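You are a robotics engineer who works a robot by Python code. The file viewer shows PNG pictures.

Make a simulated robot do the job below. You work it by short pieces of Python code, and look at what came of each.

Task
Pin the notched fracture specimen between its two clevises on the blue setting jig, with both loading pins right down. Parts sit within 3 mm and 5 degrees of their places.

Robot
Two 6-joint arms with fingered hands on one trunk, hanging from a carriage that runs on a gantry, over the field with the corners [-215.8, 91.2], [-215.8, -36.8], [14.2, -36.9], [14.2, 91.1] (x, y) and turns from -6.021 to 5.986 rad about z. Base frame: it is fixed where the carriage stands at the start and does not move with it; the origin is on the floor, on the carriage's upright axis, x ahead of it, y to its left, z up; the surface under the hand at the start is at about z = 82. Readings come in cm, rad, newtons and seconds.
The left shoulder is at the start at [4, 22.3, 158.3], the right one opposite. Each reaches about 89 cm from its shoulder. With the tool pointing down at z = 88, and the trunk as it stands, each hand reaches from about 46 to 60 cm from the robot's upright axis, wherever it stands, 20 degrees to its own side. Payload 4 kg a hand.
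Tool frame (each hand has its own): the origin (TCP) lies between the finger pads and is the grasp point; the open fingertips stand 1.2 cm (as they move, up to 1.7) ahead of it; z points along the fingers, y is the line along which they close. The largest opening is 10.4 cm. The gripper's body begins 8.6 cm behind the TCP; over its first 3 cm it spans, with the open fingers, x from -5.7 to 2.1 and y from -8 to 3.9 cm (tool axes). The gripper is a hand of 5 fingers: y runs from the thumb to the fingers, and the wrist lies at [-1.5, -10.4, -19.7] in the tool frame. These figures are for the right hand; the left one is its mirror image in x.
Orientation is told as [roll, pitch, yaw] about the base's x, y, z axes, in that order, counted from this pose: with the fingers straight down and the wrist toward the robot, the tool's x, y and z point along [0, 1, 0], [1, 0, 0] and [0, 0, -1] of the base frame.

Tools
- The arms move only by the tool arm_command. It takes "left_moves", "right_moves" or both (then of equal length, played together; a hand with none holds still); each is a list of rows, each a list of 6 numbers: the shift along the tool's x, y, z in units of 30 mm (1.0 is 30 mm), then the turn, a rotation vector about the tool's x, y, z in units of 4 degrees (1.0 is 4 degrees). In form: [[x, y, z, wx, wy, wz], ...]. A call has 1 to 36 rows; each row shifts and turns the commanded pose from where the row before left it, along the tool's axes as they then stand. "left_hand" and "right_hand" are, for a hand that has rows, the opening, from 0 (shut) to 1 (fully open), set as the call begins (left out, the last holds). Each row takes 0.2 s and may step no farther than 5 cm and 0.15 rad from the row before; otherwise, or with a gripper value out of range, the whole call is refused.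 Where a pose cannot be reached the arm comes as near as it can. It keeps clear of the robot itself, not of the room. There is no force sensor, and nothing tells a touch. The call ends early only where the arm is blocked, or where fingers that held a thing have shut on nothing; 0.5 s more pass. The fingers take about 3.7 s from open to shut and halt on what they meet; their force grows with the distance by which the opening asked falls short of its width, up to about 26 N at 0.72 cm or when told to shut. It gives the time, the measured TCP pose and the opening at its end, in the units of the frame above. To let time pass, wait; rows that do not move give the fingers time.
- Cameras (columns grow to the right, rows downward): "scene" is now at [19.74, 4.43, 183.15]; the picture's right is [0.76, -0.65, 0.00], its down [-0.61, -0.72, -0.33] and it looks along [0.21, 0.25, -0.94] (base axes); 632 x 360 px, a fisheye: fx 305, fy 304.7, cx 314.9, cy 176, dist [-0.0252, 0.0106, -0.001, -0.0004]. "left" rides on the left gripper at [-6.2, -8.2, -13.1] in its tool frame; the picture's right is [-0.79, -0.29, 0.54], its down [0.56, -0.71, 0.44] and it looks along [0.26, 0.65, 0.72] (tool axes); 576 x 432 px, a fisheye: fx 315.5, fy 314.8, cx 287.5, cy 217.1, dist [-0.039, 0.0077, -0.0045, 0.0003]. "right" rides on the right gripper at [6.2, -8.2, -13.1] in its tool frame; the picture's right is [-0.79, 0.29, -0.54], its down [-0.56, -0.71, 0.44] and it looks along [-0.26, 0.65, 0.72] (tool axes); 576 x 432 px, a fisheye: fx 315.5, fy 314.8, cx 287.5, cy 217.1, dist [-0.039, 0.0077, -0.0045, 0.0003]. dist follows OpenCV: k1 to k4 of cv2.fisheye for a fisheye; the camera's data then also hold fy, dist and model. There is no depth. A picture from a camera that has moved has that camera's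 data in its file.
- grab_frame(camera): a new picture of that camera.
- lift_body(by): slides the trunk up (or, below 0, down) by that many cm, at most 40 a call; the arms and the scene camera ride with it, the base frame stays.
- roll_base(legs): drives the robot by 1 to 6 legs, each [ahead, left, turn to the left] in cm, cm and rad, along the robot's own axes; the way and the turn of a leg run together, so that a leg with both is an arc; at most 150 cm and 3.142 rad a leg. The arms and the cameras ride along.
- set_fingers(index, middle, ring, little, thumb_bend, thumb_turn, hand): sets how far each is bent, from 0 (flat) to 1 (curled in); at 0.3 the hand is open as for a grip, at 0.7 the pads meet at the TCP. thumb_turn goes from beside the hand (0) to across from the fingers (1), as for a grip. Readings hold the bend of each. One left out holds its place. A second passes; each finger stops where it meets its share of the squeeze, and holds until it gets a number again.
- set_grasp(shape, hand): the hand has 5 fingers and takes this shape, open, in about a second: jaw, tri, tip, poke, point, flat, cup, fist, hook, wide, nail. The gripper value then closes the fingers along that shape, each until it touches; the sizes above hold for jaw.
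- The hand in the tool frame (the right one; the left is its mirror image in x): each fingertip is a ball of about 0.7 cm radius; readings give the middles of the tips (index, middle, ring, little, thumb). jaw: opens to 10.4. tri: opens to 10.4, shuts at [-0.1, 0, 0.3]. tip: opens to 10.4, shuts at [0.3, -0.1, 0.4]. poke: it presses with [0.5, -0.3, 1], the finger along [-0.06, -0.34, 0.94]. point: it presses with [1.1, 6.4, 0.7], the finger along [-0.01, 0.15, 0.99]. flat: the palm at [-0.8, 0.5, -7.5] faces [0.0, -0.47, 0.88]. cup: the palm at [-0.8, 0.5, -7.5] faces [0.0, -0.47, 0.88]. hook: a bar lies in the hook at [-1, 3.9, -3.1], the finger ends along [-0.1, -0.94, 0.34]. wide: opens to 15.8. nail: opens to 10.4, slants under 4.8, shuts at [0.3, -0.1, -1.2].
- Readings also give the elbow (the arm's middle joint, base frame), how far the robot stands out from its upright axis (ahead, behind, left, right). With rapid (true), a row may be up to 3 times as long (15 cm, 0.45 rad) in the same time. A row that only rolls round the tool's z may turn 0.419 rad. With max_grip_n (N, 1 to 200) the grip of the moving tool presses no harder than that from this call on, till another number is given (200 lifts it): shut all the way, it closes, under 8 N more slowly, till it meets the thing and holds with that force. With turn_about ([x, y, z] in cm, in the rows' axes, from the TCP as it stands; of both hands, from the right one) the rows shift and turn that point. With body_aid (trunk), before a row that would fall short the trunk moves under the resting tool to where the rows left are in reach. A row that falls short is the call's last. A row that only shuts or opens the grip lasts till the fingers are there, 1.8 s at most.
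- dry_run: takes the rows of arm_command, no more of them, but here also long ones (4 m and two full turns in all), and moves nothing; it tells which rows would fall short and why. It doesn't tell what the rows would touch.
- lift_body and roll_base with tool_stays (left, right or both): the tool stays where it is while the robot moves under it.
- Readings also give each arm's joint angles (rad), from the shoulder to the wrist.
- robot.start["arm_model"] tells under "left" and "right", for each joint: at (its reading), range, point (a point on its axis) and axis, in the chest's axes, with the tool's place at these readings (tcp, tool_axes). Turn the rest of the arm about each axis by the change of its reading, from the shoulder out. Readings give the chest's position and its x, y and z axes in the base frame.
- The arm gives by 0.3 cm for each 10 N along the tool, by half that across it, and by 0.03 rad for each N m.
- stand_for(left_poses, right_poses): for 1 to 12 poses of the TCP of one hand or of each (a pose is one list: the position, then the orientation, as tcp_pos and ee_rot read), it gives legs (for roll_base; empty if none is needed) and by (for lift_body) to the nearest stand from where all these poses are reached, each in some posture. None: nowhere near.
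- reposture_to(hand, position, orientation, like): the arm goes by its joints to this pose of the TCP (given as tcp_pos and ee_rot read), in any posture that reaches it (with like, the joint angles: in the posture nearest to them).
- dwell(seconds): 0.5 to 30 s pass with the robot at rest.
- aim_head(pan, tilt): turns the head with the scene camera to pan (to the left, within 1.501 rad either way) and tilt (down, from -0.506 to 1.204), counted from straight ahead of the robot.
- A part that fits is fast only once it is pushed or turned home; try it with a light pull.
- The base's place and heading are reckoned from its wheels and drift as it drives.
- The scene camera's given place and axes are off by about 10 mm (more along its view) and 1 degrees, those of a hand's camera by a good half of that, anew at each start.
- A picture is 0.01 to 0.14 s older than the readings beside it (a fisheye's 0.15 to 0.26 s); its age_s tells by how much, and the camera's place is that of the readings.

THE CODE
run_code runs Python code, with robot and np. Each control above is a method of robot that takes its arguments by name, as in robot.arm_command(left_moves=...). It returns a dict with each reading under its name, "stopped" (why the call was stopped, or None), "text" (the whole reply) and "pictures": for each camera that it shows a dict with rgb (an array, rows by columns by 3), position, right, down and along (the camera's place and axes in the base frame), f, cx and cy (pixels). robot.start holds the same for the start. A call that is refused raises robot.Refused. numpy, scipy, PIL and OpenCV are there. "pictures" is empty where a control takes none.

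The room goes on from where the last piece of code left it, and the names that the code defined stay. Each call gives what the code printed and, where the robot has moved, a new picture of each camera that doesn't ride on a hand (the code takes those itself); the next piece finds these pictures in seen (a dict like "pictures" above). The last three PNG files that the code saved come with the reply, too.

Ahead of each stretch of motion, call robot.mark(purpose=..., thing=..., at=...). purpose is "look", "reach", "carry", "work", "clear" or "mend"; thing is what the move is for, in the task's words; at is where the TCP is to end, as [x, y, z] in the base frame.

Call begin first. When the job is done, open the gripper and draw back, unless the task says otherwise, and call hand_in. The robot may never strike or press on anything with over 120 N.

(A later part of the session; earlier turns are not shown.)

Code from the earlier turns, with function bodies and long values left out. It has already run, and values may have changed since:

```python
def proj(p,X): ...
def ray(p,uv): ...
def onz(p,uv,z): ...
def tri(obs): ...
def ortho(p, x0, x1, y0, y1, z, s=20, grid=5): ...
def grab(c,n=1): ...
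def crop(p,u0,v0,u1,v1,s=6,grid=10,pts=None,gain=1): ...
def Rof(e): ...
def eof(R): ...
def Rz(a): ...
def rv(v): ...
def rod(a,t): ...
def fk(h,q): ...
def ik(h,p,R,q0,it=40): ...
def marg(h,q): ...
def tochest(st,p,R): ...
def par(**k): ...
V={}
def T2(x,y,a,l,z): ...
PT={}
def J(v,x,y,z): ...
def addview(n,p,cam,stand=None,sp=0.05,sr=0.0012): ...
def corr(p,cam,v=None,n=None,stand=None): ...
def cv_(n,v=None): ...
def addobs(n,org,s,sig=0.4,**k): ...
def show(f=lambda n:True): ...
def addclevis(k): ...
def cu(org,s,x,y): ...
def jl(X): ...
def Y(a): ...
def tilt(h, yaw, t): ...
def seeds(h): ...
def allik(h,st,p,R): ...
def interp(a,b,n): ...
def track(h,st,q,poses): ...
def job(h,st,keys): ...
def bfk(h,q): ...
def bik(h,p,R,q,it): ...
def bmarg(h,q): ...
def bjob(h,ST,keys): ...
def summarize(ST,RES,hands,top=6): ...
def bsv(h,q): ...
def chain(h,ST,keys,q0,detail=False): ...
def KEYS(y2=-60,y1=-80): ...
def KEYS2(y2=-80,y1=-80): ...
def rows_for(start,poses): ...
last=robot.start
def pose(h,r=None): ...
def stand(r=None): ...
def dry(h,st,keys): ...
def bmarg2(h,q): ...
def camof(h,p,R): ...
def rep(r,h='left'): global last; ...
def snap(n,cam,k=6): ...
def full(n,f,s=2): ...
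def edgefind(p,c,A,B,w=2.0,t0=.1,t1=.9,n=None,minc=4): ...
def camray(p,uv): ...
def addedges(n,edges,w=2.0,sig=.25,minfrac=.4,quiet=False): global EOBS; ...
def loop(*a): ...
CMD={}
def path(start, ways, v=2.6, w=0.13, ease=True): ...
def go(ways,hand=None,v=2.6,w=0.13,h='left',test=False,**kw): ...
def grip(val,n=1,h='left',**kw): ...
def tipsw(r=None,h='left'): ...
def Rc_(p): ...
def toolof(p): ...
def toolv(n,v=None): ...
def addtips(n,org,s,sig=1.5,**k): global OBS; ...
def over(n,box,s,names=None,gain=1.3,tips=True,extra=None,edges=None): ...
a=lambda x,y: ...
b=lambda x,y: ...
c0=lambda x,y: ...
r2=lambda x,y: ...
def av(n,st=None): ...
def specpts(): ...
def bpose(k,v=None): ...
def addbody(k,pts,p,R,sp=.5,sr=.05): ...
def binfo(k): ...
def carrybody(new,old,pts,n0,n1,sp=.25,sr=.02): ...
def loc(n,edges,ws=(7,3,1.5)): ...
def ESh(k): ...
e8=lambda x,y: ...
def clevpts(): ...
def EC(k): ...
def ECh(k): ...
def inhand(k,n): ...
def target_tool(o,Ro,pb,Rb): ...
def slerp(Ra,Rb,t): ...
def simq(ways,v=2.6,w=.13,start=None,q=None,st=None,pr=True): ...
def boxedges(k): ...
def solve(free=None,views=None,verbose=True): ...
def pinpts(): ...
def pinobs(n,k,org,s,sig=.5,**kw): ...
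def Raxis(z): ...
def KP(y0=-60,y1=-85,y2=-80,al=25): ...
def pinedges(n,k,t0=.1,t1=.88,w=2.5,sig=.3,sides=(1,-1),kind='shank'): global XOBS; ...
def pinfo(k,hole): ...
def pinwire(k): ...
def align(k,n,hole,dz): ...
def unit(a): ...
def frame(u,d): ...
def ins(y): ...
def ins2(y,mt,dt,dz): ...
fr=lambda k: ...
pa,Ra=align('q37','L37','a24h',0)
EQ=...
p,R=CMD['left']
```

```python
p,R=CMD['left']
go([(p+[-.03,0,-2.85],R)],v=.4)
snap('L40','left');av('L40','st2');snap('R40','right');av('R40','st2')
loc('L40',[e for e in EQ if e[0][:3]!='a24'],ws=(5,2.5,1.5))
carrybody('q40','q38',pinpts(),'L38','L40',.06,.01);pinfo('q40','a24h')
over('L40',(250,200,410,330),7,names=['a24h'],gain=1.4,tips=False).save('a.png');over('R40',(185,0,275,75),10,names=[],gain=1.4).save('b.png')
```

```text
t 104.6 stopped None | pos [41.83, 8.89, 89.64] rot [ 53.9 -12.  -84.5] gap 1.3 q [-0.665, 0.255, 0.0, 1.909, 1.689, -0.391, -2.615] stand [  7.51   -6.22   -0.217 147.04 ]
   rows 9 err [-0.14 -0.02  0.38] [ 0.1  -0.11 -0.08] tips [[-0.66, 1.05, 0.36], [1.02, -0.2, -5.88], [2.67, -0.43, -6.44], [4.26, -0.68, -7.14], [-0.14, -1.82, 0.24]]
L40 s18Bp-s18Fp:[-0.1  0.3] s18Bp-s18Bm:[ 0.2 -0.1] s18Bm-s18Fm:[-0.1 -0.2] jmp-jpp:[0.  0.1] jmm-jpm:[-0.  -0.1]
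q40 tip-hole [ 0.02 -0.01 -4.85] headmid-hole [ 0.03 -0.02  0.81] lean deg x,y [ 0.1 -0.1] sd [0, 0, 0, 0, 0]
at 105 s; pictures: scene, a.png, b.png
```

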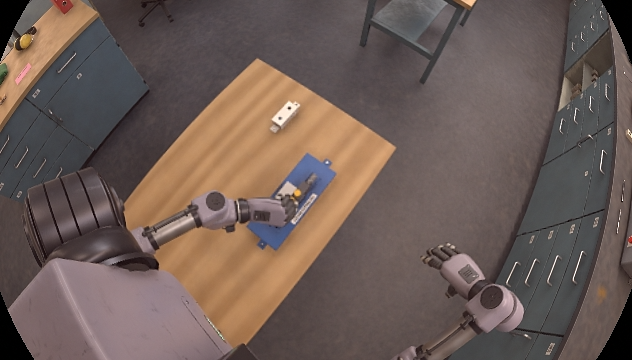

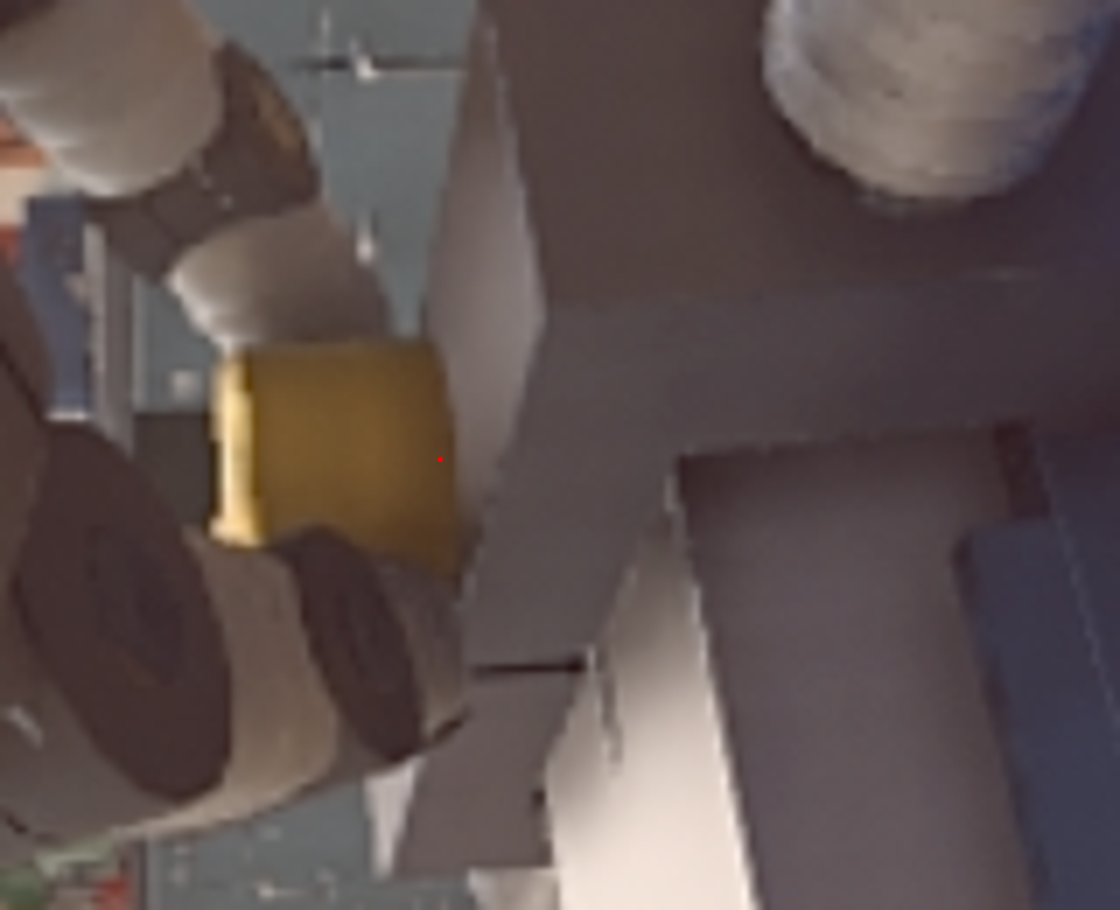

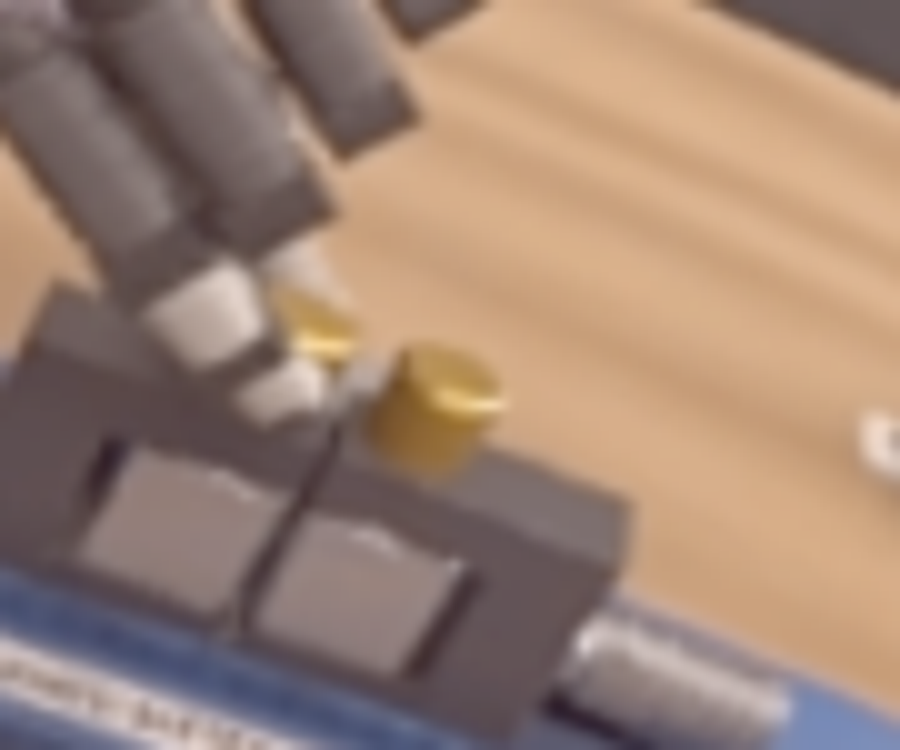

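```python
p,R=CMD['left']
W=[(p+[-.5,0,3.2],R),(p+[0,6,12],R)]
simq(W);go(W,test=True)
robot.mark(purpose='clear',thing='second loading pin',at=W[-1][0].tolist())
grip(0.55)
if last['left_finger_gap']>3.5:
    go(W,hand=1.0,v=1.8)
snap('L41','left');av('L41','st2');snap('R41','right');av('R41','st2');snap('S41','scene');av('S41','st2')
full('L41','a.png');over('R41',(165,0,295,90),9,names=[],gain=1.4).save('b.png')
u=proj(cv_('L41'),J(V,0,1,5.5)).astype(int);box=(min(u[0]-75,426),u[1]-85,min(u[0]+75,576),u[1]+85);print(box)
over('L41',box,7,names=[],gain=1.4,tips=False).save('c.png')
```

```text
n 7 maxerr 0.0001 maxstep 0.13 minsv 0.073 marg 0.22 q [-0.92  0.61  0.    2.29  1.29 -0.12 -1.94]
7 every row is in reach
left fingertips at the last pose, as now bent (base frame): [[41.9, 13.7, 101.0], [37.6, 15.5, 105.7], [38.0, 16.2, 107.3], [38.4, 16.8, 108.9], [41.8, 16.6, 100.9]]
t 106.5 stopped None | pos [41.9, 8.96, 89.53] rot [ 53.9 -12.1 -84.5] gap 5.86 q [-0.663, 0.255, 0.0, 1.906, 1.693, -0.393, -2.616] stand [  7.51   -6.22   -0.217 147.03 ]
   tips [[-0.89, 3.44, 0.31], [1.01, -0.42, -4.66], [2.56, -0.67, -5.62], [4.14, -0.99, -6.16], [0.04, -3.7, 0.23]] bend [0.49, 0.93, 0.95, 0.96, 0.46, 1.0]
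t 108.7 stopped None | pos [41.77, 14.91, 101.49] rot [ 53.7 -12.1 -84.5] gap 10.19 q [-0.929, 0.618, 0.0, 2.3, 1.257, -0.112, -1.908] stand [  7.51   -6.23   -0.217 147.03 ]
   rows 9 err [-0.2  -0.    0.23] [-0.03 -0.01 -0.11] tips [[-1.02, 5.59, 0.4], [1.01, -0.42, -4.66], [2.56, -0.67, -5.62], [4.14, -0.99, -6.16], [0.02, -5.87, 0.24]]
(np.int64(384), np.int64(118), np.int64(534), np.int64(288))
at 109 s; pictures: scene, a.png, b.png, c.png
```

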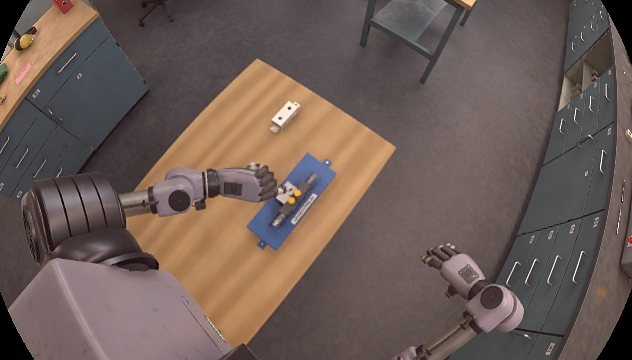

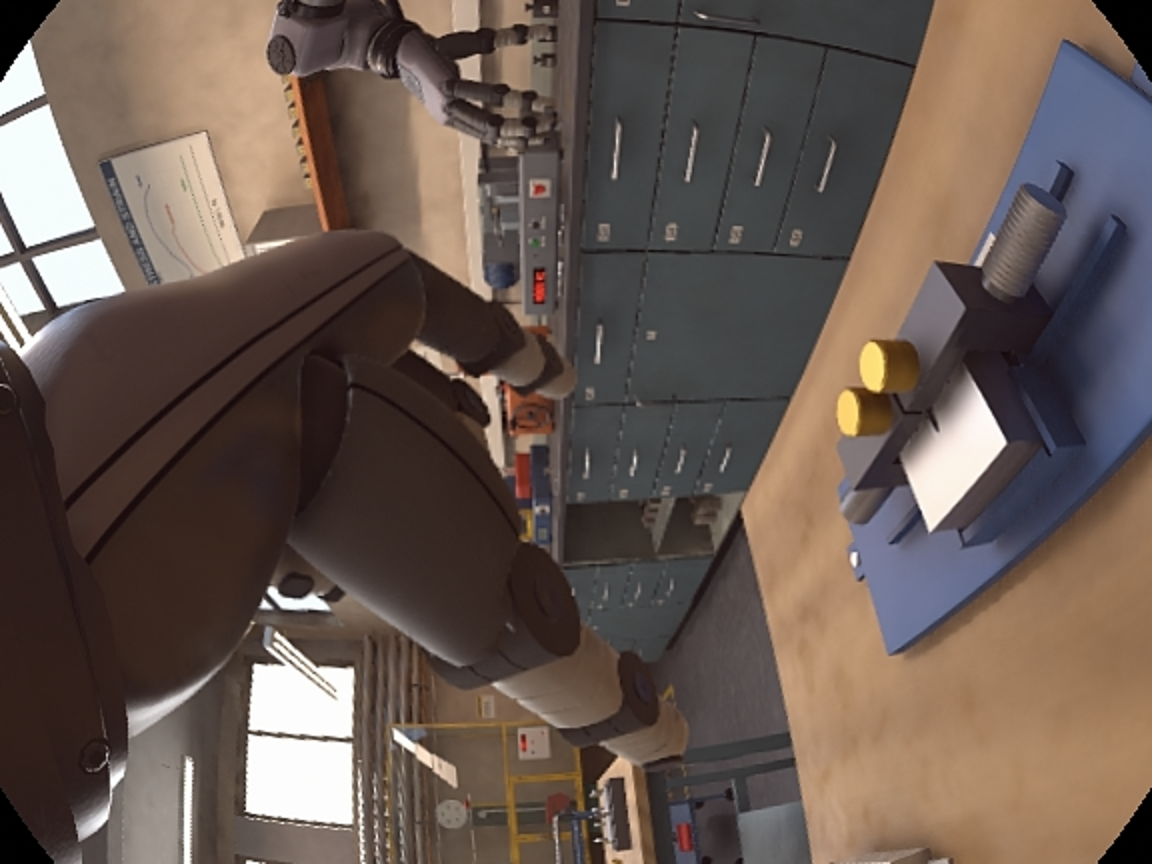

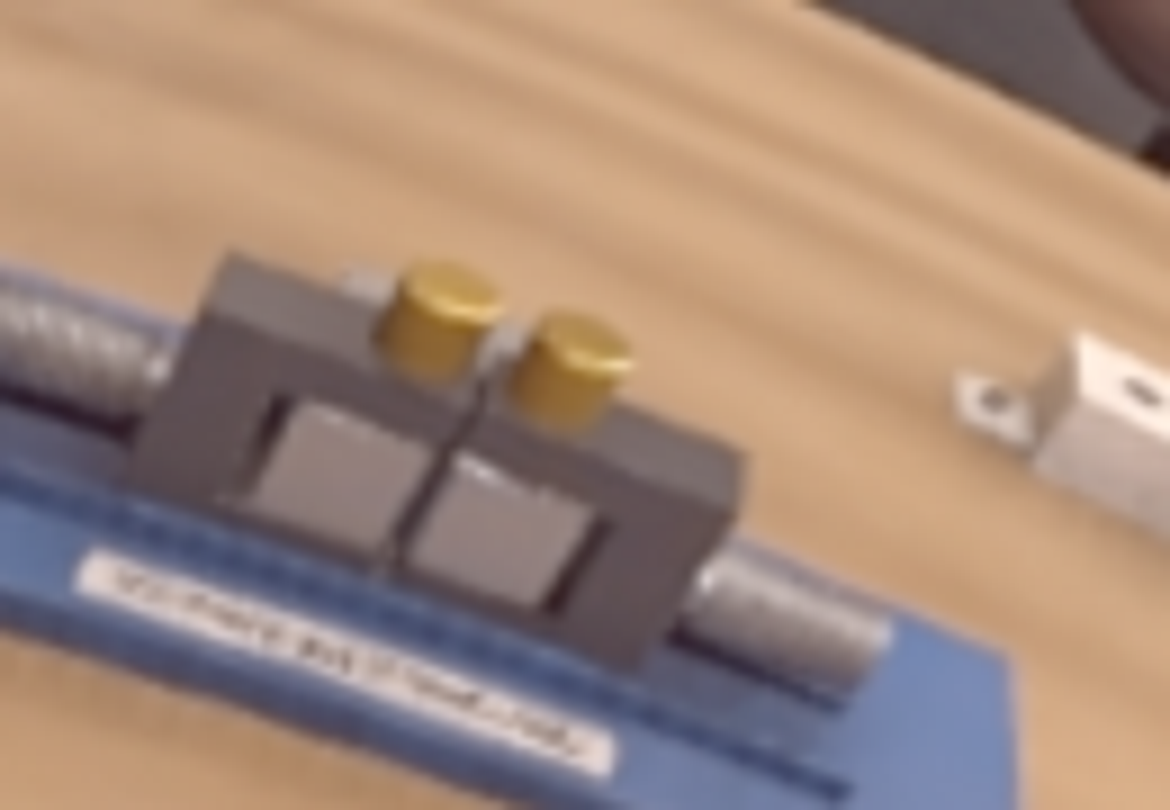

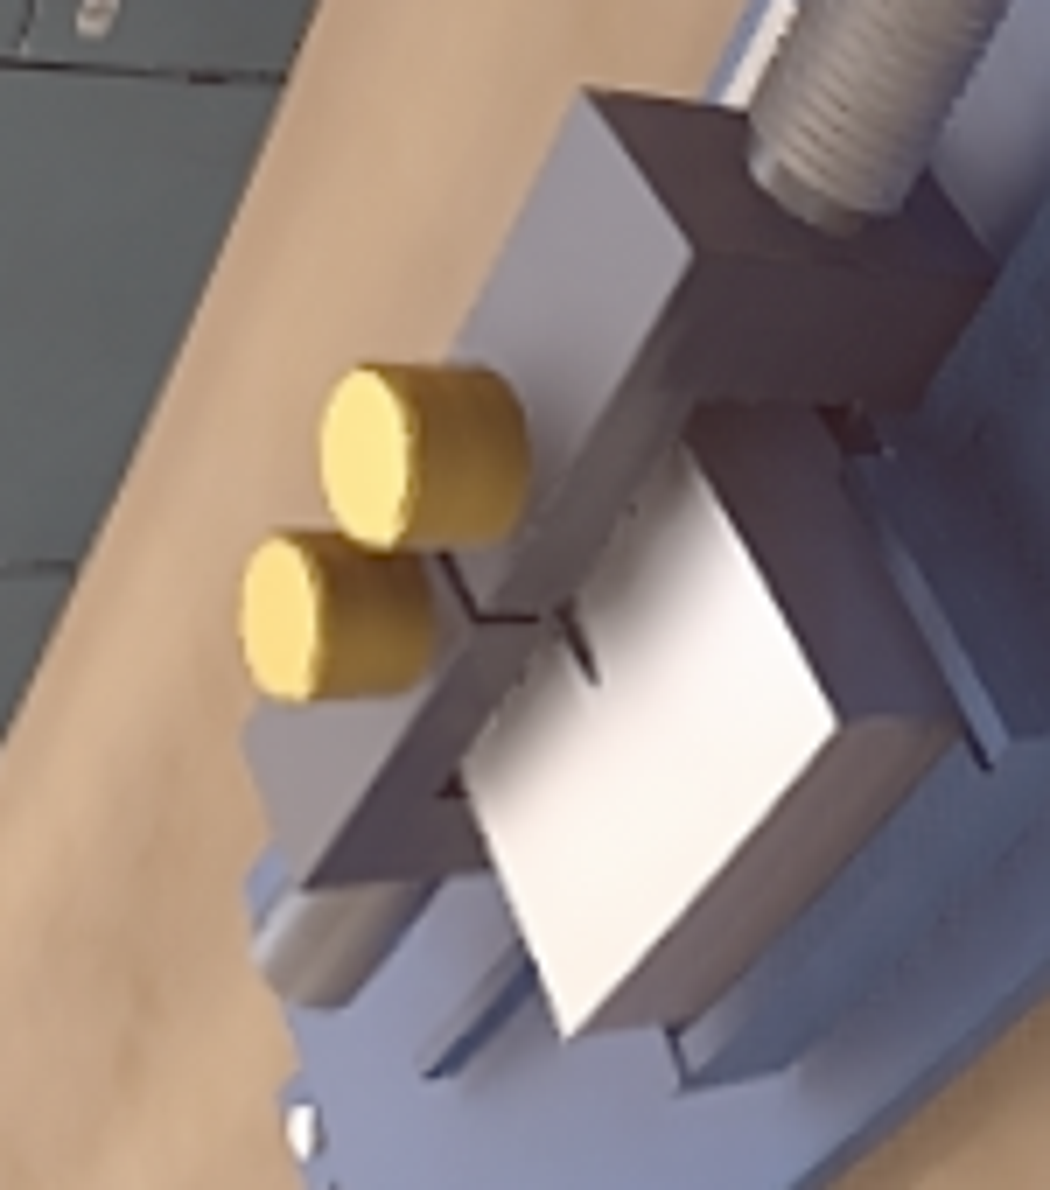

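```python
addbody('sF_',specpts(),*bpose('s18'),.3,.03);addbody('aF_',clevpts(),*bpose('a24'),.3,.03);addbody('bF_',clevpts(),*bpose('b18'),.3,.03)
addbody('pF_',pinpts(),PT['b18h'](V),np.eye(3),.3,.02);addbody('qF_',pinpts(),PT['a24h'](V),np.eye(3),.3,.02)
addobs('L41',(384,118),7,aF_Bm=(581,87),aF_Bp=(696,252),aF_Fp=(481,612),bF_Bm=(299,890),bF_Bp=(240,738,.8),sF_Bp=(837,722),sF_Bm=(567,1045),qF_T=(365,456),pF_T=(280,616),jsp=(303,1130,.7))
addobs('L41',(0,0),2,sig=.6,jmm=(1063,38),jpp=(890,655))
addobs('R41',(165,0),9,sig=.5,aF_Bp=(231,248),bF_Bm=(750,452),aF_Bm=(192,313),bF_Bp=(740,517),qF_T=(452,288),pF_T=(586,338),sF_Fp0=(245,497),sF_Fm0=(538,612),jpp=(1009,657),lmm=(70,585),lpm=(610,782))
fr=lambda k:k[:4] in('L41_','R41_') or k[1:4]=='F_.'
solve(fr,['L41','R41'],False)
addedges('R41',[('jmm0','jpm0'),('jpp','jpm',.05,.5)],sig=.4,quiet=True);addedges('L41',[('jmm','jpm',.03,.25)],quiet=True)
solve(fr,['L41','R41'])
for k in('sF_','aF_','bF_'):binfo(k)
print('head underside - clevis top',(PT['pF_U'](V)-PT['bF_h'](V)).round(2),(PT['qF_U'](V)-PT['aF_h'](V)).round(2))
```

```text
cost 23.2 52
sF_ in jig [0.02 0.05 2.5 ] rpy [ 0.25 -0.54 91.04]
aF_ in jig [-1.28 -0.05  1.14] rpy [ 0.22 -0.32  0.11]
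bF_ in jig [ 1.39 -0.07  1.12] rpy [  -0.14   -0.07 -179.64]
head underside - clevis top [-0.01  0.04 -0.04] [ 0.01  0.   -0.08]
at 109 s; pictures: none, as the robot has not moved
```

Request:
hand_in()

```text
Handed in.
```

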